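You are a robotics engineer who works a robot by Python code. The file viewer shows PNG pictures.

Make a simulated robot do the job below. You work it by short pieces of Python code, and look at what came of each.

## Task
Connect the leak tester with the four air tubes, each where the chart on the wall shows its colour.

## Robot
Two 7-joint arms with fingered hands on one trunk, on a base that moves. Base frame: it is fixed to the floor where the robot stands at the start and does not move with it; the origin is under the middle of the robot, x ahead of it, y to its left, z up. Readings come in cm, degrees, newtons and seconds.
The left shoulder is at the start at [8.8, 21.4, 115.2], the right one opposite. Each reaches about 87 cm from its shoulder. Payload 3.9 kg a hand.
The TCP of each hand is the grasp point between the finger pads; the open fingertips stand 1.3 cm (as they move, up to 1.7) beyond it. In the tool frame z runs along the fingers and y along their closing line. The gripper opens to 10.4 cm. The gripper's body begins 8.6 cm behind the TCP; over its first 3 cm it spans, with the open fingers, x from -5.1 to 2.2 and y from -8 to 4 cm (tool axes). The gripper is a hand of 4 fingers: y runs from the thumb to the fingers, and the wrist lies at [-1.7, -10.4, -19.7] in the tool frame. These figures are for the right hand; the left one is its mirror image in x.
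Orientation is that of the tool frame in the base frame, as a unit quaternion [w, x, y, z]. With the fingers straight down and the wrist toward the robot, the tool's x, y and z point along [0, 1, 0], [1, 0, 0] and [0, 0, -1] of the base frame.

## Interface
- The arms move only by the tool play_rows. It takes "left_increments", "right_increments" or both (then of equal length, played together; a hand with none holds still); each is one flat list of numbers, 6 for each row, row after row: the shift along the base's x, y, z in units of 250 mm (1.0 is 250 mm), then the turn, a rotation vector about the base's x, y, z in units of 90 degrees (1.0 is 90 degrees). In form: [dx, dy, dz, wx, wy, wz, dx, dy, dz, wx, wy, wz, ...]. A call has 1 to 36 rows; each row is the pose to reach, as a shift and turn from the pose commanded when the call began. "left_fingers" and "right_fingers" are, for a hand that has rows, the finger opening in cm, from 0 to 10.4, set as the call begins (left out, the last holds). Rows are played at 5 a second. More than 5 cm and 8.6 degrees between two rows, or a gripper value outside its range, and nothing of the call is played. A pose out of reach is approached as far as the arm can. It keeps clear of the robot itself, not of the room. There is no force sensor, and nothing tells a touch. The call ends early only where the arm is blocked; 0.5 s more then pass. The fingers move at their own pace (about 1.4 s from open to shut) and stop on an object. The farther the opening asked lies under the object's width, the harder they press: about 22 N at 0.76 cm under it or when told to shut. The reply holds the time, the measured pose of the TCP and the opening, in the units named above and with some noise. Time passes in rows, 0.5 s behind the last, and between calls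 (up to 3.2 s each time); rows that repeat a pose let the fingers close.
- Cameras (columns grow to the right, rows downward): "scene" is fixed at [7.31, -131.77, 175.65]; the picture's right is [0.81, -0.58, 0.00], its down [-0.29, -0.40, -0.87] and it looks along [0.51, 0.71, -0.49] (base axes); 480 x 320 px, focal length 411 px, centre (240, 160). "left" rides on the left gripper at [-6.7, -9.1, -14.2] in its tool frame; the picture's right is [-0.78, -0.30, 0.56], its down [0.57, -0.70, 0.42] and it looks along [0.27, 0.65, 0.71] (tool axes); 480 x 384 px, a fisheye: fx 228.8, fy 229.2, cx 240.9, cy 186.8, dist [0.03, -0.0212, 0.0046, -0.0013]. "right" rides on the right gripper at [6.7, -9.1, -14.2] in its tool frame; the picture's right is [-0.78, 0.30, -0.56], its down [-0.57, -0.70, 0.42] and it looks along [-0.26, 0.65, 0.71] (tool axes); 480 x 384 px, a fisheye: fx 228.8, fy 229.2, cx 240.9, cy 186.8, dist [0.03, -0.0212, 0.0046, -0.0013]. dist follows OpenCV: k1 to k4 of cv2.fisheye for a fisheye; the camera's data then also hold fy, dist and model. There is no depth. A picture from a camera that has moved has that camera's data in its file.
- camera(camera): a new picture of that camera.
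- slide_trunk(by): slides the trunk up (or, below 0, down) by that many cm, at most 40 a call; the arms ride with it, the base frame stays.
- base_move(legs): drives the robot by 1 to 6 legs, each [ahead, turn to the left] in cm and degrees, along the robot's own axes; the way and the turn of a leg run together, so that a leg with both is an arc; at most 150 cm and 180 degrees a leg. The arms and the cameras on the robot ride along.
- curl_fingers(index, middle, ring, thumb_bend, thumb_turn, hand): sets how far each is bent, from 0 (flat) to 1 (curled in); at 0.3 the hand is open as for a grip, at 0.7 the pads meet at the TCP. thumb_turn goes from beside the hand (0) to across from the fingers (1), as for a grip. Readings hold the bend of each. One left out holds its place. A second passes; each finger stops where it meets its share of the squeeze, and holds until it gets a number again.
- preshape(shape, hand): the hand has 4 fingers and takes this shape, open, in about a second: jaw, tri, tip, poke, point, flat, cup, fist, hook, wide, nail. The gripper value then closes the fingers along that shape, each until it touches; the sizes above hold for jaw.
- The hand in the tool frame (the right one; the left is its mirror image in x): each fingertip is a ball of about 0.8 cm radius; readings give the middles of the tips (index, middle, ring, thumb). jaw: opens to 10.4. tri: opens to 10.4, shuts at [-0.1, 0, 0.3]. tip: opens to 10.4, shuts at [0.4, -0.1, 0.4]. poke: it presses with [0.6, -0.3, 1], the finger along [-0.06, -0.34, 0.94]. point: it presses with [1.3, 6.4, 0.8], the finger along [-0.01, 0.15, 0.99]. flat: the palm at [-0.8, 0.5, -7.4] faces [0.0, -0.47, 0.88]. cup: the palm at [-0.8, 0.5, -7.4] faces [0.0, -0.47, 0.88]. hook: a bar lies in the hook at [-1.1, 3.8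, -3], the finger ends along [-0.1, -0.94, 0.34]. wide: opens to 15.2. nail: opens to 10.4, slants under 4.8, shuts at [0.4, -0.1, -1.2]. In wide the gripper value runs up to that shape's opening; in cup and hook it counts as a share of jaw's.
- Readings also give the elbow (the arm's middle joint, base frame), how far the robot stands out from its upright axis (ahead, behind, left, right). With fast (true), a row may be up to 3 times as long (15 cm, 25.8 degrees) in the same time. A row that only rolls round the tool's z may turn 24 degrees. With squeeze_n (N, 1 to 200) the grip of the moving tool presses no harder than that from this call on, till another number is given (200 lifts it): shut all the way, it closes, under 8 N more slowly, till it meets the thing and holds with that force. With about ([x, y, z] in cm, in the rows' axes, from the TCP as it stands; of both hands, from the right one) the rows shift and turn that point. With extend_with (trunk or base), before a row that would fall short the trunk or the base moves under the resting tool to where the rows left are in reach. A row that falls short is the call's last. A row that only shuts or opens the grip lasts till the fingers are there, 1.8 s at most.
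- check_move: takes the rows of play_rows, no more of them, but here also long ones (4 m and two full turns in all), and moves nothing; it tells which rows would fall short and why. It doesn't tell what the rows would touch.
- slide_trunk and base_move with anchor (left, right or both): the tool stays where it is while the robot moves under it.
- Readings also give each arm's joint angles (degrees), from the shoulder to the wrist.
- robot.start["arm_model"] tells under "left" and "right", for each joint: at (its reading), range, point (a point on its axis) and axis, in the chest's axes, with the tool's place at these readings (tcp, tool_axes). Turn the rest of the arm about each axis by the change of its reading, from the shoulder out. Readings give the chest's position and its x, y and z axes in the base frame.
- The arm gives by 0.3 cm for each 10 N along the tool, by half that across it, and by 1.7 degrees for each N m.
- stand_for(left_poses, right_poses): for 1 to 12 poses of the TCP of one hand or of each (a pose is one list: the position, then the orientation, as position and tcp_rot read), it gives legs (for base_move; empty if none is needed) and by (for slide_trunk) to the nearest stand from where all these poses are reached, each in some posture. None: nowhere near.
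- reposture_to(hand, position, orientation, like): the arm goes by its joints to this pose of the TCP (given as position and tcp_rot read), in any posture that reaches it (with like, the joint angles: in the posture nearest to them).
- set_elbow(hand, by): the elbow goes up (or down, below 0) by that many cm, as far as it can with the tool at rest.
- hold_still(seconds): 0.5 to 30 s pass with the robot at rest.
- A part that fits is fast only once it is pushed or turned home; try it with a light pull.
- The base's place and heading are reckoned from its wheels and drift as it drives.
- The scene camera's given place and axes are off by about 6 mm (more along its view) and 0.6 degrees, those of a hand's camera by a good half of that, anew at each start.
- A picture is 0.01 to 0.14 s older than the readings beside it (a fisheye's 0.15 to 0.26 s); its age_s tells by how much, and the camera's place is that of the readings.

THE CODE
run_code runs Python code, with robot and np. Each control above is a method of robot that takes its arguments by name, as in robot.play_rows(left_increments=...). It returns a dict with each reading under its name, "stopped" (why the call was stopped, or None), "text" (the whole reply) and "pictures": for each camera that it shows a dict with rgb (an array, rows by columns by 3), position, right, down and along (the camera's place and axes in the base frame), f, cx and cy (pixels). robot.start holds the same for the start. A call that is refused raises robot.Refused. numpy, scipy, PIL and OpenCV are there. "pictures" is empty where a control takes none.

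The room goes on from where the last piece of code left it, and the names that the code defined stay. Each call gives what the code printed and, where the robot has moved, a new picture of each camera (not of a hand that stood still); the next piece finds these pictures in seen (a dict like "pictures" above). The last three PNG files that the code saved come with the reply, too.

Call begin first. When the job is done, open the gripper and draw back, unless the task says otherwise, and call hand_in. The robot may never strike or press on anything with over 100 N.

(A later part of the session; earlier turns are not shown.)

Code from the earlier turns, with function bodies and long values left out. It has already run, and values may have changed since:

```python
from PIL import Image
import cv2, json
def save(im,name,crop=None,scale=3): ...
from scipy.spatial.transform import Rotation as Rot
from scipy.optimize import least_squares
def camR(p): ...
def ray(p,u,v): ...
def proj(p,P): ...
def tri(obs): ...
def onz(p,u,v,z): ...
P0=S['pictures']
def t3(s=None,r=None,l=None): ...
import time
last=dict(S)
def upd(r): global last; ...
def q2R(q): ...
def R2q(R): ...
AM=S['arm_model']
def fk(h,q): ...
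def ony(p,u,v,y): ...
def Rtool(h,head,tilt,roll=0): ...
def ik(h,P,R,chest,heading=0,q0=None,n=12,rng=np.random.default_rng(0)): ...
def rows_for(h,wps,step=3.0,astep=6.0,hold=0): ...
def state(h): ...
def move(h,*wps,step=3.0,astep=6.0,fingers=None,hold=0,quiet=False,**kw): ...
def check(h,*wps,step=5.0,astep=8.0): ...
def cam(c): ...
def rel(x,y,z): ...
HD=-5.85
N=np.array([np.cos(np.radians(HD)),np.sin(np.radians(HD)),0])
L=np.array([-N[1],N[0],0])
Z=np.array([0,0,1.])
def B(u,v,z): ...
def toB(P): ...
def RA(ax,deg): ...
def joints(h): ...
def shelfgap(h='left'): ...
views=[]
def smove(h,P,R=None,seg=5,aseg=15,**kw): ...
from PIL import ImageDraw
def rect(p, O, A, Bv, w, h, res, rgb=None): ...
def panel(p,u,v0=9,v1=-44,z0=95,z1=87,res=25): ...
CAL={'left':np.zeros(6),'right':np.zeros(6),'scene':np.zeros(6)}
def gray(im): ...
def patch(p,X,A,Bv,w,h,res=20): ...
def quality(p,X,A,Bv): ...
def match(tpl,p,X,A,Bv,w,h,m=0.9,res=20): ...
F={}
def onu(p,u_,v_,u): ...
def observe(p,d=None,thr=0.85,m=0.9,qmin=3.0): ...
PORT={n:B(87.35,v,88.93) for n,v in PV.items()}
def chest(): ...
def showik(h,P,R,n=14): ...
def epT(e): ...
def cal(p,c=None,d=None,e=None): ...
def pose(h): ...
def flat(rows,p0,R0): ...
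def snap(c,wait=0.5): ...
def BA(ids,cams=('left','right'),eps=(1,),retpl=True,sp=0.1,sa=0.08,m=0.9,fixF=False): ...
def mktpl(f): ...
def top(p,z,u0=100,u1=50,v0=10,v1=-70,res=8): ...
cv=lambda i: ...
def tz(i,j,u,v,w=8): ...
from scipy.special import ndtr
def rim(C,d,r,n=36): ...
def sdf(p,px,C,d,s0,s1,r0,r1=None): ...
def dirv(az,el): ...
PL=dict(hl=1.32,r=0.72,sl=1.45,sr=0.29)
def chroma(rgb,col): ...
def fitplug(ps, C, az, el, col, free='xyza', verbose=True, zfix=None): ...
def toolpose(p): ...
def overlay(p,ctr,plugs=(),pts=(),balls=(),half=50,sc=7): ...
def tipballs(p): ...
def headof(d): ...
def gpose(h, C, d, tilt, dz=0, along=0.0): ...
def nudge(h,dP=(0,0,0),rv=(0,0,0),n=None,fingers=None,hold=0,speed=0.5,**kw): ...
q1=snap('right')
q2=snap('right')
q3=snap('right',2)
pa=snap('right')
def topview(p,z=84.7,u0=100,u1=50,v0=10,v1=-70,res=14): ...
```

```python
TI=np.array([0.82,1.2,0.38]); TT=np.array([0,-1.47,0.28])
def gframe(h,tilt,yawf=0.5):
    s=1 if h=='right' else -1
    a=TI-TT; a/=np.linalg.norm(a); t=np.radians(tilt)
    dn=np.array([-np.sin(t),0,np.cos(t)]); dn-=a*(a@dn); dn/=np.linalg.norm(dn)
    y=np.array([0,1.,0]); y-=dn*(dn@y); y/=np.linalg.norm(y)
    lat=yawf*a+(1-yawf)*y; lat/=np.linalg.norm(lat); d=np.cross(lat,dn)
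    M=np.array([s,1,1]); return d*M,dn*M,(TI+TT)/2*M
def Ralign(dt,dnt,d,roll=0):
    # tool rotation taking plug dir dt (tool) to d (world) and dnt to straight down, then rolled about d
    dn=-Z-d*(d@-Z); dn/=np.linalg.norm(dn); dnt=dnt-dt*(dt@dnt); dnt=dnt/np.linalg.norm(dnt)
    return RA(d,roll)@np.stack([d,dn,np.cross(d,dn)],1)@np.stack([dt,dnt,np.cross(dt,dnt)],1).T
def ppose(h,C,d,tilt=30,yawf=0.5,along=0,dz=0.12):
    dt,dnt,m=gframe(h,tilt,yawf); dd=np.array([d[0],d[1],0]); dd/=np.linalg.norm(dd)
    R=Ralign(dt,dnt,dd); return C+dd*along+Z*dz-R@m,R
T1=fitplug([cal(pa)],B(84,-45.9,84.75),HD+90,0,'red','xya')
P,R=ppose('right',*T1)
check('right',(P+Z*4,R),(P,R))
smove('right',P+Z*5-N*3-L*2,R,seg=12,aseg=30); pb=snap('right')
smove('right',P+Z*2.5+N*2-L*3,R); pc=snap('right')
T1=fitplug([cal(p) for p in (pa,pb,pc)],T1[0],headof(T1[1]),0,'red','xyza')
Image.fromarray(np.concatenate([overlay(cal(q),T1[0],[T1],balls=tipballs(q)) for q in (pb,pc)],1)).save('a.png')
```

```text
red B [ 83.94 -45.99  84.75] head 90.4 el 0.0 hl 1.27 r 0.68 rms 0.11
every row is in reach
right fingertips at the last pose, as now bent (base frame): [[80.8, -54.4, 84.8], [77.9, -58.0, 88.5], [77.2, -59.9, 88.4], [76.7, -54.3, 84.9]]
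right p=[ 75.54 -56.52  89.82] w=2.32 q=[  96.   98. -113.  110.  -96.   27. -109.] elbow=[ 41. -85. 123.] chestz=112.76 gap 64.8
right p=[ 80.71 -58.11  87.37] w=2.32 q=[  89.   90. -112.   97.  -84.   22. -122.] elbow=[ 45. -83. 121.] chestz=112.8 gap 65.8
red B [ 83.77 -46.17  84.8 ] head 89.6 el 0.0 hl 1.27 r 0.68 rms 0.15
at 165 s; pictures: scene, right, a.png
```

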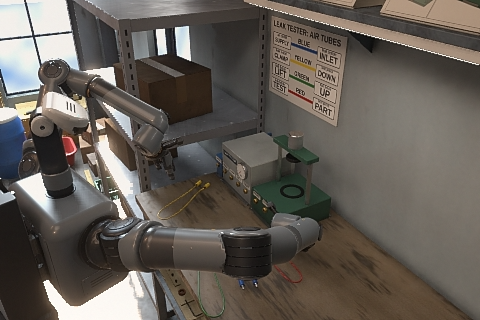

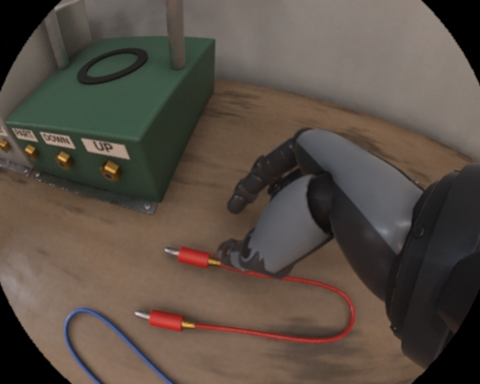

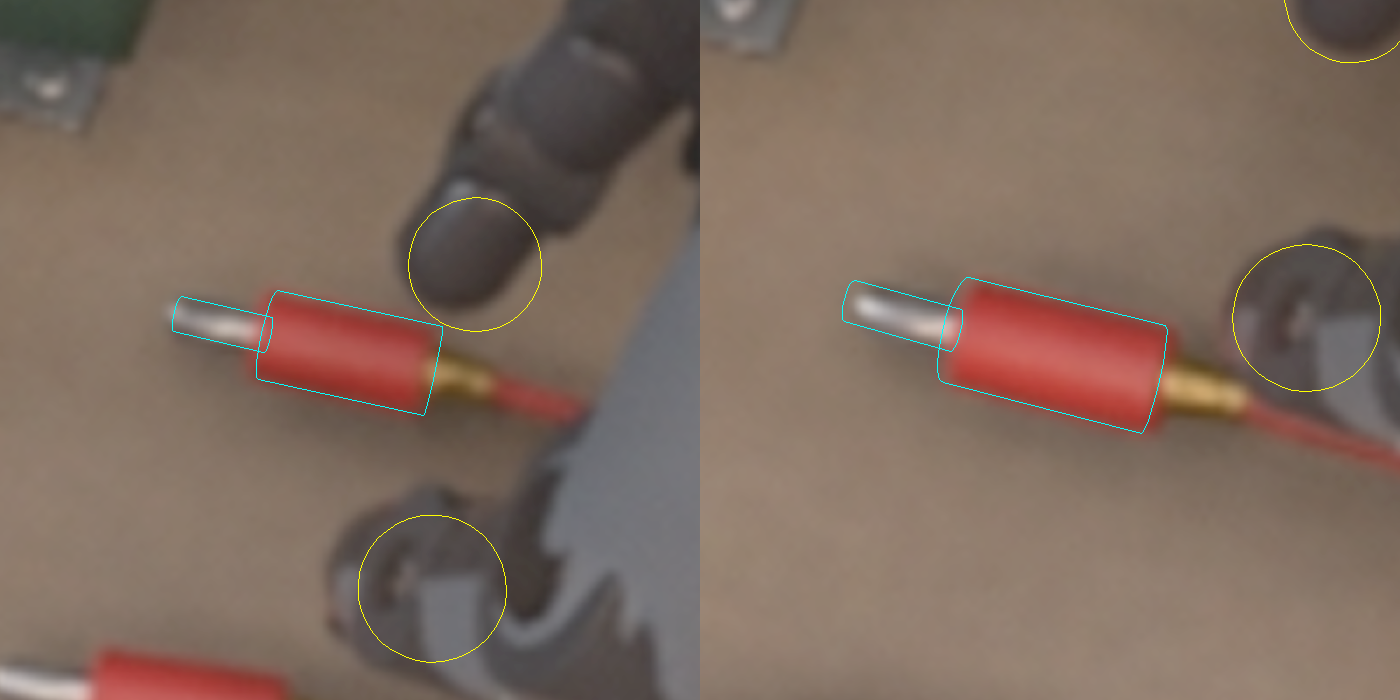

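```python
EXT={}
for h in ('left','right'):
    vs=[p for p in views if p['cam']==h]
    T=np.array([p['tR'].T@(p['position']-p['tp']) for p in vs]); Rr=Rot.from_matrix([p['tR'].T@camR(p) for p in vs])
    EXT[h]=(np.median(T,0),Rr.mean().as_matrix())
    print(h,np.round(EXT[h][0],3).tolist(),T.std(0)); 
    if h=='right': print((T-EXT[h][0])[-8:],np.degrees((Rr*Rr.mean().inv()).as_rotvec())[-8:])
r=robot.camera(camera='right'); print(r.keys())
for i in range(6):
    r=robot.hold_still(seconds=0.5); c=robot.camera(camera='right'); print(r['right_position'],c.get('right_position'),c['pictures']['right']['position'])
```

```text
left [-6.767, -9.055, -14.237] [0.05 0.1  0.08]
right [6.762, -9.014, -14.229] [0.1  0.07 0.09]
[[ 0.04  0.06 -0.04]
 [ 0.03 -0.06 -0.09]
 [-0.14 -0.05 -0.04]
 [-0.16  0.03  0.11]
 [-0.01 -0.05 -0.03]
 [ 0.06  0.02  0.02]
 [ 0.3   0.01  0.  ]
 [ 0.07 -0.06 -0.11]] [[-0.03  0.02 -0.01]
 [-0.08 -0.    0.04]
 [-0.12  0.09 -0.04]
 [ 0.16 -0.08  0.  ]
 [ 0.05 -0.07 -0.07]
 [-0.04  0.12 -0.15]
 [ 0.05  0.12  0.13]
 [-0.01  0.09  0.13]]
dict_keys(['stopped', 'text', 'taken', 'pictures'])
[80.63, -58.36, 87.39] None [ 73.4  -57.36 104.16]
[80.63, -58.36, 87.39] None [ 73.4  -57.36 104.16]
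[80.63, -58.36, 87.39] None [ 73.4  -57.36 104.16]
[80.65, -58.36, 87.37] None [ 73.41 -57.36 104.14]
[80.64, -58.36, 87.36] None [ 73.41 -57.36 104.14]
[80.64, -58.36, 87.37] None [ 73.41 -57.36 104.14]
at 168 s; pictures: scene
```

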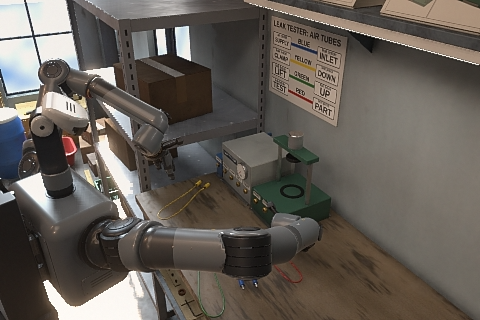

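```python
EXT['left']=(np.array([-6.73,-9.07,-14.23]),EXT['left'][1]); EXT['right']=(np.array([6.73,-9.07,-14.23]),EXT['right'][1])
def fuse(p):
    if p['cam']=='scene' or p.get('fused'): return p
    te,Re=EXT[p['cam']]
    Rt=Rot.from_matrix([camR(p)@Re.T,p['tR']]).mean().as_matrix()
    tp=0.5*(p['tp']+p['position']-Rt@te)
    p['tp'],p['tR']=tp,Rt; p['position']=tp+Rt@te; p['right'],p['down'],p['along']=(Rt@Re).T; p['fused']=True
    return p
for p in views: fuse(p)
_snap=snap
def snap(c,wait=0.5): return fuse(_snap(c,wait))
def camext(h):
    te,Re=EXT[h]; c=CAL[h]; return te+Re@c[:3],Re@Rot.from_rotvec(np.radians(c[3:])).as_matrix()
def toolpose(q):
    # q: calibrated view
    te,Re=camext(q['cam']); Rt=camR(q)@Re.T; return q['position']-Rt@te,Rt
DV={}
for it in range(3): obs=BA(list(range(16))+[pa['id'],pb['id'],pc['id']],fixF=True,sp=0.06,sa=0.06)
print(np.array([DV[i] for i in DV]).std(0))
def overlay(p,ctr,plugs=(),pts=(),balls=None,half=50,sc=7,gam=0.7):
    if balls is None: balls=tipballs(p) if p['cam']!='scene' else []
    c=proj(p,ctr); x0,y0=int(c[0])-half,int(c[1])-half
    M=np.array([[sc,0,-x0*sc],[0,sc,-y0*sc]],float)
    im=cv2.warpAffine(p['rgb'],M,(2*half*sc,2*half*sc),flags=cv2.INTER_CUBIC)
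    im=(255*(im/255.)**gam).astype(np.uint8)
    T=lambda P:((proj(p,P)-[x0,y0])*sc)
    for C,d in plugs:
        for s0,s1,r0,r1 in ((-PL['hl'],PL['hl'],PL['r'],PL['r']),(PL['hl'],PL['hl']+PL['sl'],PL['sr'],PL['sr'])):
            h=cv2.convexHull(np.round(T(np.concatenate([rim(C+d*s0,d,r0),rim(C+d*s1,d,r1)]))).astype(np.int32)); cv2.polylines(im,[h],True,(0,255,255),1)
    for P in pts:
        u=T(P); cv2.drawMarker(im,(int(round(u[0])),int(round(u[1]))),(255,0,255),cv2.MARKER_CROSS,9,1)
    for P,r in balls:
        d=P-p['position']; d/=np.linalg.norm(d); cv2.polylines(im,[T(rim(P,d,r)).astype(np.int32)],True,(255,255,0),1)
    return im
def tipballs(p):
    tp,tR=toolpose(p); return [(tp+tR@t,0.8) for t in p['tips'][[0,3]]]
def show(*ims,name='a.png'): Image.fromarray(np.concatenate(ims,1)).save(name)
T1=fitplug([cal(p) for p in (pa,pb,pc)],T1[0],headof(T1[1]),0,'red','xyza')
P,R=ppose('right',*T1); print(toB(P))
smove('right',P+Z*2.5,R)
smove('right',P+Z*0.6,R,step=0.6)
for k in range(4):
    q=cal(snap('right')); tp,tR=toolpose(q); print(toB(tp),[toB(b[0]) for b in tipballs(q)])
    if k<3: nudge('right',-Z*0.25)
show(overlay(q,T1[0],[T1]))
```

```text
rms 0.064 86 {'left': array([-0.12,  0.08, -0.24, -0.1 ,  0.2 ,  0.24]), 'right': array([ 0.14,  0.36,  0.04, -0.07, -0.05,  0.03])} {1: array([0.05, 0.22, 0.07])}
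rms 0.060 85 {'left': array([-0.11,  0.08, -0.24, -0.1 ,  0.18,  0.25]), 'right': array([ 0.15,  0.36,  0.06, -0.07, -0.08,  0.03])} {1: array([0.05, 0.22, 0.08])}
rms 0.061 86 {'left': array([-0.1 ,  0.08, -0.25, -0.1 ,  0.17,  0.25]), 'right': array([ 0.15,  0.37,  0.06, -0.06, -0.08,  0.04])} {1: array([0.05, 0.22, 0.09])}
[0.04 0.06 0.05 0.02 0.02 0.02]
red B [ 83.81 -46.23  84.59] head 89.8 el 0.0 hl 1.27 r 0.68 rms 0.12
[ 83.88 -46.76  84.79]
right p=[ 78.77 -54.95  87.46] w=2.32 q=[  94.   88. -114.  103.  -97.   24. -104.] elbow=[ 45. -83. 122.] chestz=112.82 gap 62.9
right p=[ 78.6  -55.17  85.23] w=2.32 q=[  92.   87. -115.  102. -101.   22. -101.] elbow=[ 46. -82. 122.] chestz=112.82 gap 63.0
[ 83.93 -46.8   85.2 ] [array([ 85.94, -46.1 ,  85.12]), array([ 81.88, -46.35,  85.13])]
[ 83.83 -46.8   85.14] [array([ 85.95, -46.12,  85.02]), array([ 81.77, -46.35,  85.05])]
[ 83.93 -46.78  85.1 ] [array([ 85.92, -46.21,  84.96]), array([ 81.88, -46.33,  85.01])]
[ 83.85 -46.83  85.11] [array([ 85.84, -46.27,  84.99]), array([ 81.6 , -46.31,  85.13])]
at 174 s; pictures: scene, right, a.png
```

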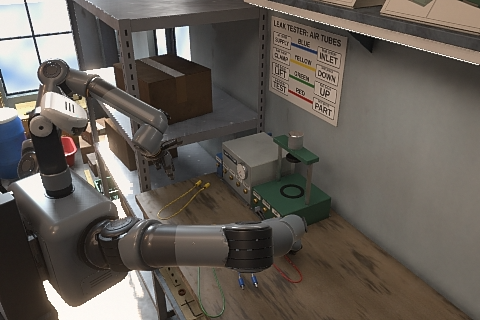

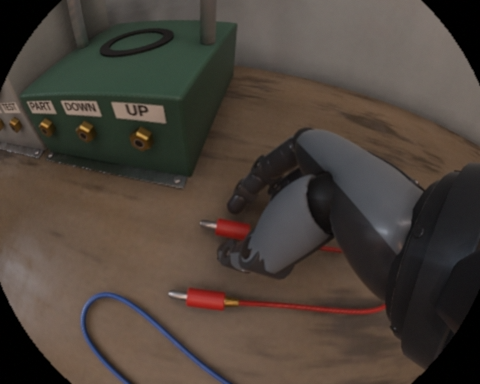

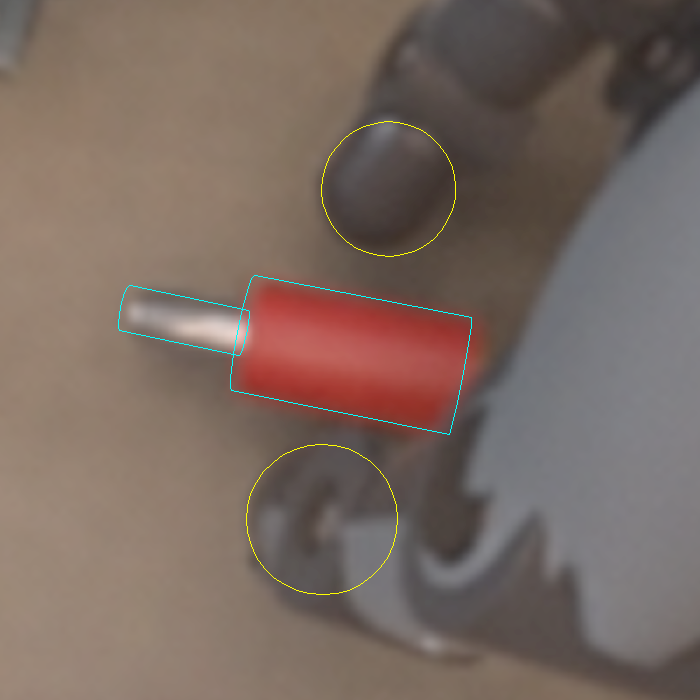

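```python
nudge('right',Z*0.55)
q0=cal(snap('right')); print(toB(toolpose(q0)[0]),[toB(b[0]) for b in tipballs(q0)])
nudge('right',fingers=0.0,n=6,squeeze_n=15)
q1=cal(snap('right')); print(toB(toolpose(q1)[0]),[toB(b[0]) for b in tipballs(q1)],last['right_gripper_width'],last['right_fingertips'])
nudge('right',Z*2.5,speed=0.4)
q2=cal(snap('right',2)); print(toB(toolpose(q2)[0]),last['right_gripper_width'],last['right_fingertips'])
show(*[overlay(q,toolpose(q)[0],[T1] if q is not q2 else [],half=35) for q in (q0,q1,q2)])
```

```text
[ 83.72 -46.73  85.11] [array([ 86.06, -46.08,  84.96]), array([ 81.58, -46.25,  84.97])]
[ 83.73 -46.7   85.23] [array([ 84.82, -45.95,  85.19]), array([ 82.52, -46.44,  85.15])] 0.81 [[0.83, 0.97, 0.36], [-1.06, -0.22, -5.79], [-3.02, -0.55, -6.47], [-0.03, -1.21, 0.23]]
[ 83.92 -46.81  87.63] 0.77 [[0.82, 0.99, 0.38], [-1.06, -0.22, -5.79], [-3.02, -0.55, -6.47], [-0.03, -1.22, 0.32]]
at 181 s; pictures: scene, right, a.png
```

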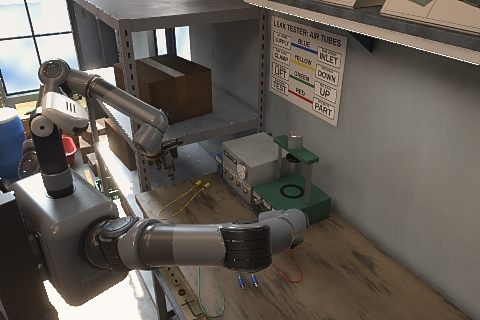

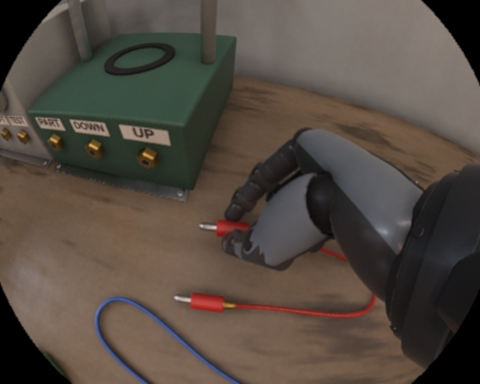

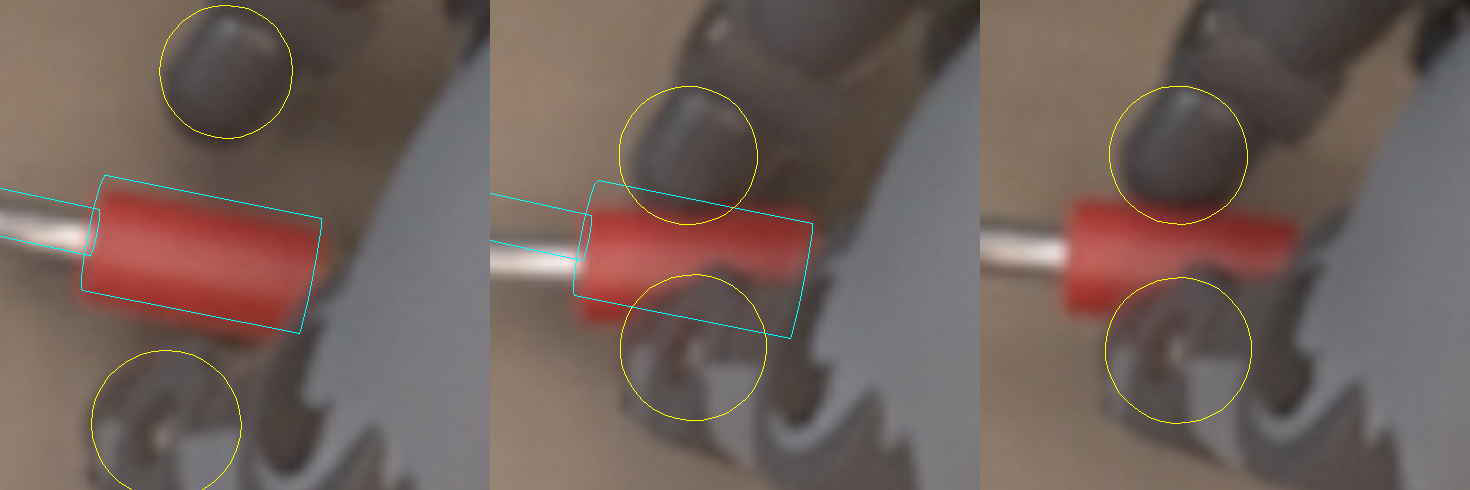

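```python
HS=np.array([[0.4,0,0,2.2],[0.5,3,-3.5,2.2],[-2,2,-5,3.0],[-1.3,2,-8.5,3.8],[0.2,-3.3,-3.5,2.0],[0,-4,-7.5,2.6],[-1.3,-3,-11.5,4.2],[-1.7,-6.5,-14.7,4.5],[-1.7,-10.4,-19.7,5.5],[6.7,-9.1,-14.2,2.2]])
def hsph(h,P,R):
    s=HS.copy()
    if h=='left': s[:,0]*=-1
    return s[:,:3]@R.T+P,s[:,3]
def asph(J):
    return np.concatenate([np.linspace(J[2],J[3],5),np.linspace(J[3],J[5],7)]),np.array([5.5]*5+[5.3]*7)
BOX=np.array([[52,115,-116,6,0,84.0],[88.3,109,-21,2,84,100.6],[88.3,110,1.5,7.5,84,93],[88.3,108.5,-41.3,-21.5,84,93],[96,102,-42,-21,93,116],[55.5,118,7.5,120,0,150],[113,130,-200,100,0,200],[87.2,89,-19.2,-12.4,93.8,100.5]])
def envgap(C,r):
    b=toB(C)[:,None,:]; lo=BOX[:,0::2]; hi=BOX[:,1::2]
    return (np.linalg.norm(np.maximum(np.maximum(lo-b,b-hi),0),axis=2).min(1)-r)
def armsph(h):
    c1,r1=hsph(h,*pose(h)); c2,r2=asph(joints(h)); return np.concatenate([c1,c2]),np.concatenate([r1,r2])
def pairgap(a,b): return (np.linalg.norm(a[0][:,None]-b[0][None],axis=2)-a[1][:,None]-b[1][None]).min()
def ik1(h,P,R,q0,w=0.01):
    ch,hd=chest(); Rc=RA(Z,hd); Pc=Rc.T@(np.array(P)-ch); RR=Rc.T@R; rg=np.array(AM[h]['range']); mid=rg.mean(1); half=(rg[:,1]-rg[:,0])/2
    def f(q):
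        p,r,_=fk(h,q); return np.concatenate([p-Pc,Rot.from_matrix(r@RR.T).as_rotvec()*30,w*(q-q0)*0.3,0.3*((q-mid)/half)**5])
    s=least_squares(f,np.clip(q0,rg[:,0]+.1,rg[:,1]-.1),bounds=(rg[:,0],rg[:,1]),max_nfev=25)
    return s.x,np.linalg.norm(s.fun[:6]),np.min(half-np.abs(s.x-mid)),fk(h,s.x)[2]@Rc.T+ch
def fakecam(h,P,R):
    te,Re=camext(h); p=dict(P0[h]); p['position']=P+R@te; p['right'],p['down'],p['along']=(R@Re).T; p['cam']=h; return p
def viewsearch(h,target,score,other=None,n=6000,dmin=16,dmax=32,keep=5,gap=3,seed=0,block=True):
    rng=np.random.default_rng(seed); o='right' if h=='left' else 'left'; other=other or armsph(o)
    te,Re=camext(h); cand=[]; q0=np.array(last[h+'_joint angles']); base=dict(P0[h]); base['position']=np.zeros(3); base['right'],base['down'],base['along']=Re.T
    for k in range(n):
        u,v=rng.uniform(285,420),rng.uniform(70,300)
        if h=='right': u=480-u
        dt=ray(base,u,v)[1]
        dw=rng.normal(size=3); dw[2]=-abs(dw[2]); dw/=np.linalg.norm(dw)
        dist=rng.uniform(dmin,dmax); cp=target-dw*dist
        sc=score(dw,dist)
        if sc is None: continue
        if block:
            t=np.clip((other[0]-cp)@dw,0,dist-4); 
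            if (np.linalg.norm(cp+t[:,None]*dw-other[0],axis=1)-other[1]*0.8)[1:].min()<0: continue
        R=RA(dw,rng.uniform(0,360))@Rot.align_vectors([dw],[dt])[0].as_matrix(); P=cp-R@te
        sp=hsph(h,P,R)
        if envgap(*sp).min()<gap-1 or pairgap(sp,other)<gap: continue
        cand.append((sc,P,R,(u,v),dist,dw))
    cand.sort(key=lambda c:-c[0]); out=[]
    for sc,P,R,uv,dist,dw in cand[:150]:
        q,e,mg,J=ik1(h,P,R,q0)
        if e>0.3 or mg<8: continue
        sp=asph(J)
        if envgap(*sp).min()<gap or pairgap(sp,other)<gap: continue
        out.append((P,R,q)); print(len(out)-1,'score %.2f'%sc,'TCP',toB(P).round(0),'view',toB(dw),'d %.0f'%dist,np.round(uv),q.round(0),'turn %.0f'%np.degrees(Rot.from_matrix(R@pose(h)[1].T).magnitude()))
        if len(out)>=keep: break
    return out
def pathgap(h,*wps):
    o='right' if h=='left' else 'left'; other=armsph(o); q=np.array(last[h+'_joint angles']); g=[]
    for P,R in rows_for(h,wps,4,10):
        q,e,mg,J=ik1(h,P,R,q); sp=hsph(h,P,R); sa=asph(J)
        g.append([envgap(*sp).min(),envgap(*sa).min(),min(pairgap(sp,other),pairgap(sa,other)),mg,-e])
    print('path min: hand-env, arm-env, other arm, joint margin, -ik err',np.min(g,0),'end q',q.round(0)); return np.array(g)
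tgt=pose('right')[0]
t0=time.time()
V=viewsearch('left',tgt,lambda dw,d:(dw@-L)-d/40 if dw@-L>0.75 else None,n=30000)
print(time.time()-t0,state('left'))
```

```text
0 score 0.52 TCP [ 72. -48.  94.] view [ 0.27 -0.92 -0.27] d 16 [408. 139.] [ 62.  24. -79.  72. -21.  53. -69.] turn 123
1 score 0.50 TCP [ 76. -43.  96.] view [-0.01 -0.99 -0.13] d 20 [344. 122.] [ 64.  21. -83.  59.  -1.  68. -81.] turn 136
2 score 0.50 TCP [ 71. -45.  90.] view [ 0.12 -0.92 -0.37] d 17 [413. 283.] [ 83.  18. -95.  57. -25.  75. -37.] turn 103
3 score 0.48 TCP [ 74. -44.  95.] view [ 0.18 -0.98 -0.08] d 20 [390. 179.] [ 65.  28. -86.  71.  -1.  60. -62.] turn 138
4 score 0.48 TCP [ 80. -42.  99.] view [ 0.23 -0.97 -0.04] d 20 [372. 137.] [ 56.  24. -72.  71.   6.  51. -46.] turn 164
4.022230386734009 left p=[ 59.31 -19.95 103.1 ] w=2.98 q=[ 138.   65. -116.  124.  -89.   83.  -39.] elbow=[ 34.  -1. 136.] chestz=112.74
at 181 s; pictures: none, as the robot has not moved
```

```python
def viewsearch(h,target,score,other=None,n=20000,dmin=16,dmax=32,keep=5,gap=3,seed=0,block=True,wturn=1/250,ur=(285,420),vr=(70,300)):
    rng=np.random.default_rng(seed); o='right' if h=='left' else 'left'; other=other or armsph(o)
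    te,Re=camext(h); cand=[]; q0=np.array(last[h+'_joint angles']); base=dict(P0[h]); base['position']=np.zeros(3); base['right'],base['down'],base['along']=Re.T
    Rcur=pose(h)[1]
    for k in range(n):
        dw=rng.normal(size=3); dw[2]=-abs(dw[2]); dw/=np.linalg.norm(dw)
        dist=rng.uniform(dmin,dmax); cp=target-dw*dist
        sc=score(dw,dist)
        if sc is None: continue
        if block:
            t=np.clip((other[0]-cp)@dw,0,dist-4); 
            if (np.linalg.norm(cp+t[:,None]*dw-other[0],axis=1)-other[1]*0.8)[1:].min()<0: continue
        u,v=rng.uniform(*ur),rng.uniform(*vr)
        if h=='right': u=480-u
        dt=ray(base,u,v)[1]; R0=Rot.align_vectors([dw],[dt])[0].as_matrix()
        for a in rng.uniform(0,360,4):
            R=RA(dw,a)@R0; P=cp-R@te
            turn=np.degrees(np.arccos(np.clip((np.trace(R@Rcur.T)-1)/2,-1,1)))
            if turn>130: continue
            sp=hsph(h,P,R)
            if envgap(*sp).min()<gap-1 or pairgap(sp,other)<gap: continue
            cand.append((sc-turn*wturn,P,R,(u,v),dist,dw))
    cand.sort(key=lambda c:-c[0]); out=[]
    for sc,P,R,uv,dist,dw in cand[:200]:
        q,e,mg,J=ik1(h,P,R,q0)
        if e>0.3 or mg<10 or abs(q[5])<20: continue
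        sp=asph(J)
        if envgap(*sp).min()<gap or pairgap(sp,other)<gap: continue
        out.append((P,R,q)); print(len(out)-1,'score %.2f'%sc,'TCP',toB(P).round(0),'view',toB(dw),'d %.0f'%dist,np.round(uv),q.round(0),'turn %.0f'%np.degrees(Rot.from_matrix(R@Rcur.T).magnitude()),'gaps %.0f %.0f'%(envgap(*hsph(h,P,R)).min(),pairgap(hsph(h,P,R),other)))
        if len(out)>=keep: break
    return out
V=viewsearch('left',tgt,lambda dw,d:(dw@-L)-d/50 if dw@-L>0.6 else None,n=30000,gap=5)
for v in V[:3]: pathgap('left',(v[0],v[1]))
```

```text
0 score 0.00 TCP [ 76. -39.  91.] view [-0.25 -0.72 -0.65] d 21 [380. 251.] [  93.    6. -103.   27.  -35.   98.  -62.] turn 75 gaps 4 6
1 score -0.00 TCP [ 71. -45.  94.] view [ 0.3  -0.9  -0.31] d 21 [410. 213.] [ 72.  34. -86.  82. -22.  50. -43.] turn 119 gaps 5 6
2 score -0.01 TCP [ 72. -38.  93.] view [ 0.03 -0.84 -0.54] d 24 [399. 177.] [ 81.  33. -90.  68. -34.  72. -68.] turn 90 gaps 4 9
3 score -0.01 TCP [ 70. -45.  96.] view [ 0.29 -0.89 -0.36] d 21 [410. 134.] [ 65.  34. -81.  83. -21.  50. -63.] turn 120 gaps 5 6
4 score -0.02 TCP [ 70. -45.  96.] view [ 0.29 -0.89 -0.36] d 21 [410. 134.] [ 65.  34. -81.  83. -21.  50. -63.] turn 121 gaps 5 6
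path min: hand-env, arm-env, other arm, joint margin, -ik err [ 4.31  6.98  5.87 17.7  -0.01] end q [  94.    6. -105.   28.  -32.   97.  -62.]
path min: hand-env, arm-env, other arm, joint margin, -ik err [ 4.98  4.26  5.71 25.61 -0.  ] end q [ 67.  32. -80.  80. -31.  53. -38.]
path min: hand-env, arm-env, other arm, joint margin, -ik err [ 4.47  4.29  8.87 25.3  -0.  ] end q [ 79.  32. -86.  67. -37.  73. -67.]
at 181 s; pictures: none, as the robot has not moved
```

```python
smove('left',V[2][0]+Z*1,V[2][1],seg=8,aseg=25)
nudge('right',Z*6,speed=1)
ql=snap('left'); qr=snap('right',0); print(last['right_gripper_width'])
def localize(p,sp=0.08,sa=0.06,verbose=True,extra=None):
    d=np.zeros(6)
    for it in range(2):
        o=observe(p,d,qmin=2.5)
        if not o: break
        X=np.array([F[n]['X'] for n in o]); U=np.array(list(o.values()))
        s=least_squares(lambda d:np.concatenate([(proj(cal(p,d=d),X)-U).ravel()/0.12,d/([sp]*3+[sa]*3)]),d,loss='soft_l1'); d=s.x
    DV[p['id']]=d
    if verbose: print('loc',p['cam'],d,list(o),'rms %.2f'%(np.sqrt(((proj(cal(p,d=d),X)-U)**2).mean()) if o else -1))
    return cal(p,d=d)
a=localize(ql); b=localize(qr)
tp,tR=toolpose(b)
save(ql,'b.png',scale=2)
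show(overlay(a,tp,balls=tipballs(b),half=35,sc=10),overlay(b,tp,half=35,sc=10))
```

```text
left p=[ 67.25 -45.42  94.11] w=2.98 q=[  98.   33. -113.   73.   -9.   66.  -80.] elbow=[ 49.  -7. 119.] chestz=112.73 gap 10.7
0.84
loc left [-0.01 -0.22 -0.02  0.01  0.   -0.01] ['UP'] rms 0.01
loc right [-0.    0.02  0.02 -0.02 -0.04 -0.02] ['PART', 'DOWN', 'UP', 'ring'] rms 0.10
at 191 s; pictures: scene, right, left, b.png, a.png
```

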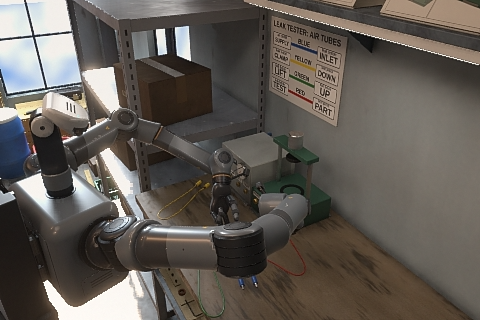

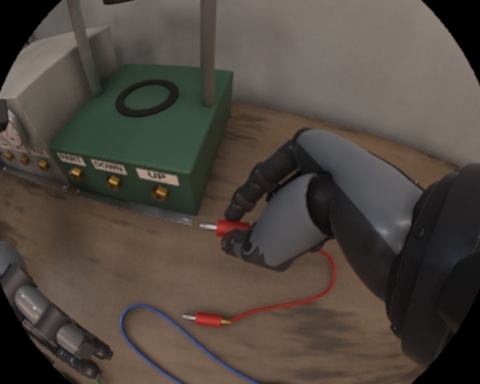

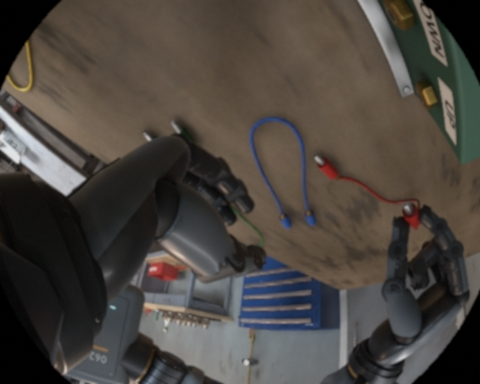

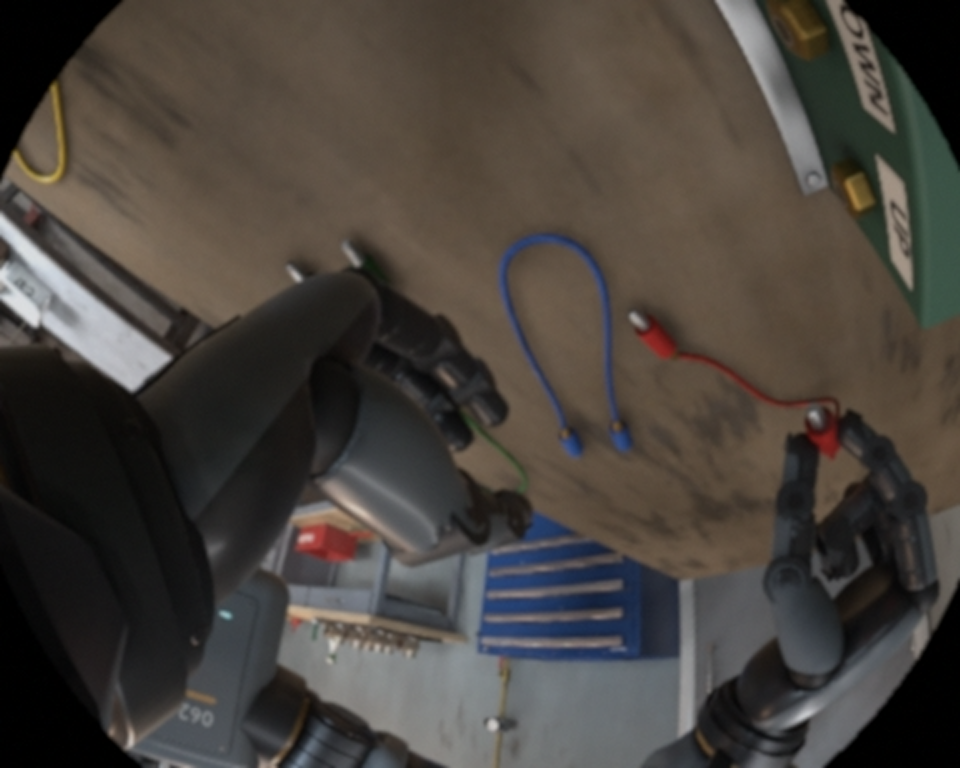

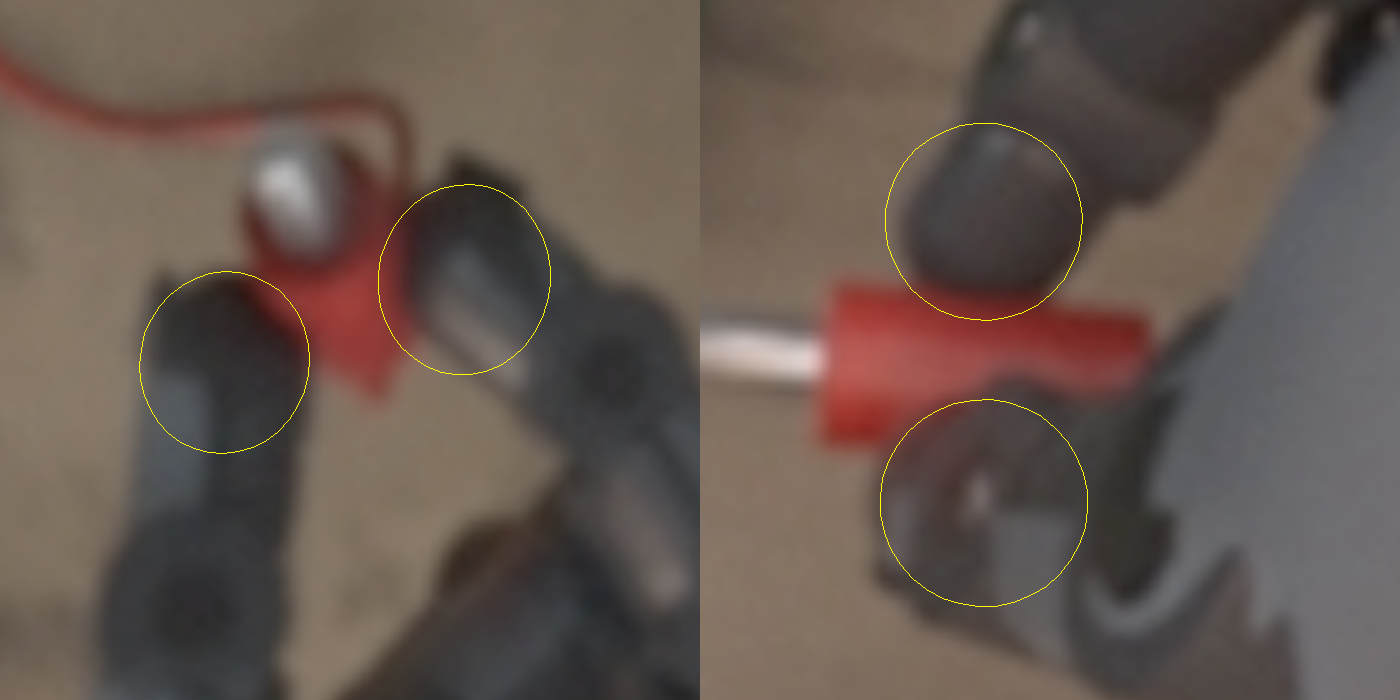

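```python
def handmask(p,px,hb):
    # don't-care pixels: where the holding fingers may hide the plug
    tp,tR,tips,h=hb; s=1 if h=='right' else -1; m=np.zeros(len(px),bool)
    segs=[(tips[3],tips[3]+np.array([0,-0.9,-2.2]),0.95),(tips[0],tips[0]+np.array([0.1*s,1.3,-1.5]),0.85),(tips[3]+np.array([0,-0.9,-2.2]),np.array([0,-3.6,-6]),1.5)]
    for a,b,r in segs:
        for t in np.linspace(0,1,6):
            c=tp+tR@(a+(b-a)*t); dv=c-p['position']; dist=np.linalg.norm(dv)
            m|=sdf(p,px,c,dv/dist,-0.01,0.01,r)<0.5
    return m
def fitheld(ps,hb,C,d,col,free='xyzae',prior=None,verbose=True,wprior=None):
    x=np.array([*C,headof(d),np.degrees(np.arcsin(d[2]))],float); idx=['xyzae'.index(c) for c in free]; hl,r=PL['hl'],PL['r']
    for it in range(4):
        data=[]
        for p in ps:
            c=proj(p,x[:3]); yy,xx=np.mgrid[int(c[1])-45:int(c[1])+46,int(c[0])-45:int(c[0])+46]
            m=(xx>=0)&(xx<480)&(yy>=0)&(yy<384); px=np.stack([xx[m],yy[m]],1); dd=dirv(x[3],x[4])
            s=sdf(p,px,x[:3],dd,-hl,hl,r); px=px[(s<(7 if it==0 else 4))]
            if hb is not None: px=px[~handmask(p,px,hb)]
            px=px[sdf(p,px,x[:3],dd,hl,hl+PL['sl'],PL['sr'])>1.5]
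            px=px[sdf(p,px,x[:3],dd,-hl-2,-hl,0.33)>1.5]
            ch=chroma(p['rgb'][px[:,1],px[:,0]],col); ins=sdf(p,px,x[:3],dd,-hl,hl,r)
            lo=np.percentile(ch,25); hi=np.percentile(ch[ins<0],70); data.append((p,px,np.clip((ch-lo)/(hi-lo),-.1,1.0)))
        def res(v):
            y=x.copy(); y[idx]=v; o=[]
            for p,px,ch in data: o.append(ndtr(-sdf(p,px,y[:3],dirv(y[3],y[4]),-hl,hl,r)/(2.0 if it==0 else 1.1))-ch)
            if prior is not None: o.append(prior(y[:3],dirv(y[3],y[4])))
            return np.concatenate(o)
        s=least_squares(res,x[idx],loss='soft_l1',f_scale=0.3,max_nfev=30); x[idx]=s.x
    if verbose: print(col,'B',toB(x[:3]),'head %.1f el %.1f rms %.2f'%(x[3]-HD,x[4],np.sqrt((s.fun**2).mean())))
    return x[:3].copy(),dirv(x[3],x[4])
def hbof(q): return (*toolpose(q),q['tips'],q['cam'])
def inhand(q,H):
    tp,tR=toolpose(q); c=tR.T@(H[0]-tp); d=tR.T@H[1]; ti,tt=q['tips'][0],q['tips'][3]; a=(ti-tt)/np.linalg.norm(ti-tt); mid=(ti+tt)/2
    dn=np.cross(d,a)*(1 if q['cam']=='right' else -1); dn/=np.linalg.norm(dn)
    print('in hand c',c,'d',d,'| vs tips: along %.2f lateral %.2f deep(out) %.2f yaw %.1f'%((c-mid)@d,(c-mid)@a,(c-mid)@dn,np.degrees(np.arcsin(d@a))))
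    return c,d
dt,dnt,m=gframe('right',30,1.0)
H=fitheld([a,b],hbof(b),tp+tR@(m+dnt*0.4),tR@dt,'red')
IH=inhand(b,H)
show(overlay(a,H[0],[H],balls=tipballs(b),half=40,sc=9),overlay(b,H[0],[H],half=40,sc=9))
```

```text
red B [ 83.64 -46.47  93.18] head 103.7 el 20.1 rms 0.20
in hand c [ 0.19 -0.23  0.43] d [ 0.91 -0.38  0.15] | vs tips: along -0.11 lateral -0.18 deep(out) 0.06 yaw -0.8
at 191 s; pictures: a.png
```

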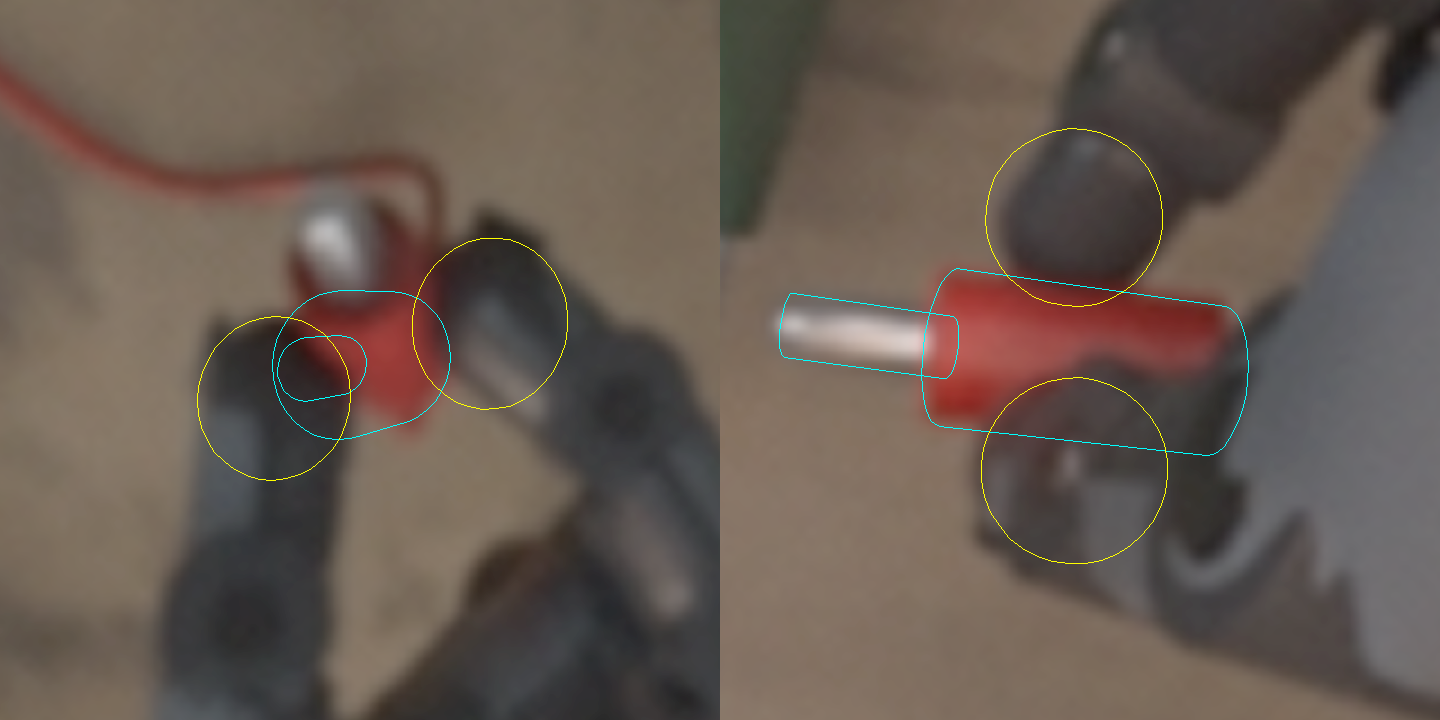

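```python
def cpx(p,ctr,x,y,half,sc):
    c=proj(p,ctr); return (p,int(c[0])-half+x/sc,int(c[1])-half+y/sc)
tip,e1=tri([cpx(a,H[0],322,222,40,9),cpx(b,H[0],60,322,40,9)])
root,e2=tri([cpx(a,H[0],345,265,40,9),cpx(b,H[0],212,340,40,9)])
print(toB(tip),toB(root),e1,e2,np.linalg.norm(tip-root))
d=(tip-root)/np.linalg.norm(tip-root); H=(root-d*PL['hl'],d); IH=inhand(b,H)
def ipose(h,port,IH,stand,roll=0,dnt=None,tilt=30):
    # pose with the stem's tip 'stand' cm in front of the port's mouth
    c,d=IH; dnt=gframe(h,tilt,1.0)[1] if dnt is None else dnt
    R=Ralign(d,dnt,N,roll); tipt=c+d*(PL['hl']+PL['sl'])
    return PORT[port]-N*stand-R@tipt,R
IH0=(m+dnt*0.4,dt)
for roll in (0,-20,20):
    P,R=ipose('right','PART',IH0,-1.4,roll); q,e,mg,J=ik1('right',P,R,np.array([98,23,-96,59,-97,106,-19.]))
    print(roll,toB(P),q.round(0),e,mg,'wrist',toB(J[5]),'cam',toB(fakecam('right',P,R)['position']),envgap(*hsph('right',P,R)))
```

```text
[ 83.55 -43.73  92.95] [ 83.71 -45.07  92.8 ] [-0.01 -0.    0.   -0.01] [ 0.47  0.05 -0.15  0.4 ] 1.3663654402891336
in hand c [0.11 0.03 0.95] d [ 0.88 -0.27  0.38] | vs tips: along -0.06 lateral 0.02 deep(out) 0.63 yaw 4.7
0 [ 85.52 -25.19  89.41] [  99.   11. -106.   36.  -90.  100.   -8.] 0.0037878759821776123 15.2202559651965 wrist [ 77.53 -14.02 107.  ] cam [ 86.59 -17.73 105.8 ] [0.24 2.67 4.4  5.22 1.39 2.   3.62 4.06 6.21 3.33]
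-20 [ 85.52 -25.02  89.38] [  89.   -9.  -54.    8. -164.  114.  -27.] 1.351936177628572 0.006525921475770247 wrist [ 76.39  -9.68 102.48] cam [ 86.59 -12.41 102.23] [ 0.24  2.67  4.4   4.97  1.39  1.59  3.27  3.88  5.09 -0.15]
20 [ 85.52 -25.35  89.38] [ 96.  29. -95.  58. -91.  87.   2.] 0.000607950678151658 27.97559031027255 wrist [ 77.53 -20.87 109.73] cam [ 86.59 -23.95 107.33] [0.24 2.67 4.4  4.97 1.48 3.44 5.37 5.28 8.03 5.53]
at 191 s; pictures: none, as the robot has not moved
```

```python
tp,tR=toolpose(b)
nudge('right',-Z*(tp[2]-85.2),speed=1)
nudge('right',fingers=2.6,n=4)
nudge('right',Z*6,speed=1)
upd(robot.preshape(shape='nail',hand='right'))
for w in (1.0,2.4):
    nudge('right',fingers=w,n=4); print(last['right_gripper_width'],last['right_fingertips'])
ql=snap('left'); qr=snap('right',0); a=localize(ql); b=localize(qr)
T1=fitplug([b],B(83.7,-46.3,84.68),HD+98,0,'red','xya')
show(overlay(a,toolpose(b)[0],[T1],balls=tipballs(b),half=50,sc=7),overlay(b,T1[0],[T1],half=50,sc=7))
```

```text
1.03 [[0.82, 1.25, -1.26], [-1.15, -0.31, -4.5], [-2.97, -0.71, -5.44], [0.03, -1.42, -1.28]]
2.43 [[0.93, 1.88, -1.21], [-1.15, -0.31, -4.5], [-2.97, -0.71, -5.44], [-0.03, -2.07, -1.29]]
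loc left [-0.01 -0.23 -0.02  0.01  0.   -0.01] ['UP'] rms 0.01
loc right [-0.07  0.02  0.02 -0.02 -0.06 -0.01] ['PART', 'DOWN', 'UP', 'ring'] rms 0.09
red B [ 83.64 -46.18  84.68] head 86.0 el 0.0 hl 1.27 r 0.68 rms 0.43
at 202 s; pictures: scene, right, a.png
```

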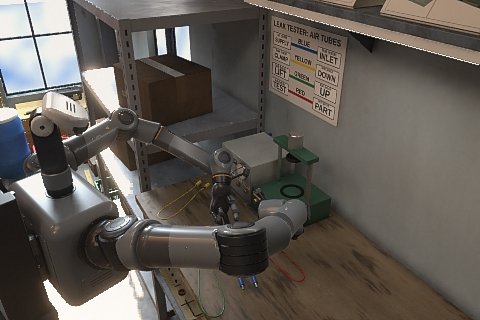

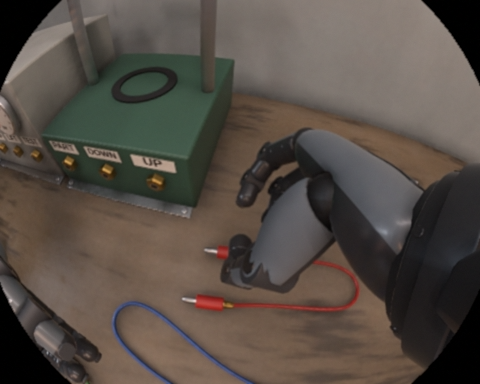

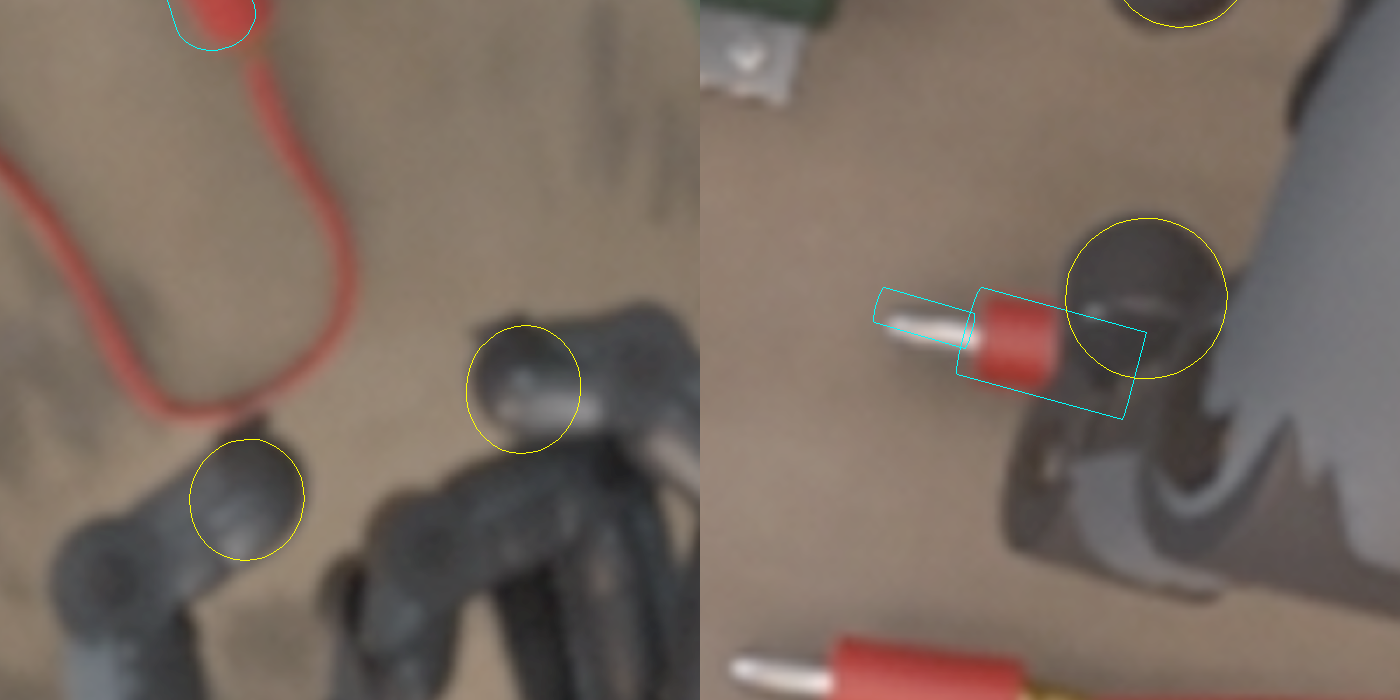

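```python
TI=np.array([0.86,1.15,-1.22]); TT=np.array([0,-1.35,-1.28])
T1=fitheld([a,b],hbof(b),B(83.6,-46.3,84.68),dirv(HD+98,0),'red','xya')
P,R=ppose('right',*T1,tilt=25,yawf=0.8,dz=0.17); print(toB(P))
smove('right',P+Z*3+N*2.5-L*2.5,R,seg=10,aseg=30); pb=localize(snap('right'))
T1=fitplug([pb],T1[0],headof(T1[1]),0,'red','xya')
P,R=ppose('right',*T1,tilt=25,yawf=0.8,dz=0.17); print(toB(P))
smove('right',P+Z*2.5,R)
smove('right',P+Z*0.6,R,step=0.6)
for k in range(4):
    q=localize(snap('right'),verbose=False); tp,tR=toolpose(q); print(toB(tp),[toB(b[0]) for b in tipballs(q)])
    if k<3: nudge('right',-Z*0.2)
a=localize(snap('left',0))
show(overlay(a,T1[0],[T1],balls=tipballs(q),half=35,sc=10),overlay(q,T1[0],[T1],half=35,sc=10))
```

```text
red B [ 83.81 -46.43  84.68] head 96.3 el 0.0 rms 0.21
[ 83.77 -46.33  83.53]
right p=[ 80.73 -57.54  86.35] w=2.43 q=[  95.   86. -117.   96.  -91.   26. -114.] elbow=[ 46. -82. 122.] chestz=112.74 gap 63.6
loc right [-0.09 -0.05  0.07  0.01 -0.03 -0.09] ['PART', 'DOWN', 'UP', 'ring'] rms 0.13
red B [ 83.74 -46.37  84.68] head 94.8 el 0.0 hl 1.27 r 0.68 rms 0.07
[ 83.71 -46.28  83.53]
right p=[ 78.71 -54.29  86.02] w=2.43 q=[  98.   84. -116.  102. -103.   30.  -96.] elbow=[ 47. -81. 123.] chestz=112.74 gap 60.3
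right p=[ 78.58 -54.74  84.13] w=2.43 q=[  96.   83. -117.  102. -106.   28.  -95.] elbow=[ 47. -81. 123.] chestz=112.74 gap 60.8
[ 83.65 -46.35  84.18] [array([ 85.72, -46.29,  85.43]), array([ 81.66, -46.57,  85.59])]
[ 83.68 -46.37  84.02] [array([ 85.75, -46.31,  85.27]), array([ 81.7 , -46.59,  85.42])]
[ 83.68 -46.37  83.8 ] [array([ 85.75, -46.31,  85.05]), array([ 81.7 , -46.58,  85.2 ])]
[ 83.69 -46.35  83.63] [array([ 85.76, -46.29,  84.89]), array([ 81.7 , -46.56,  85.04])]
loc left [-0.07 -0.2   0.04  0.01 -0.01 -0.01] ['UP'] rms 0.01
at 209 s; pictures: scene, right, a.png
```

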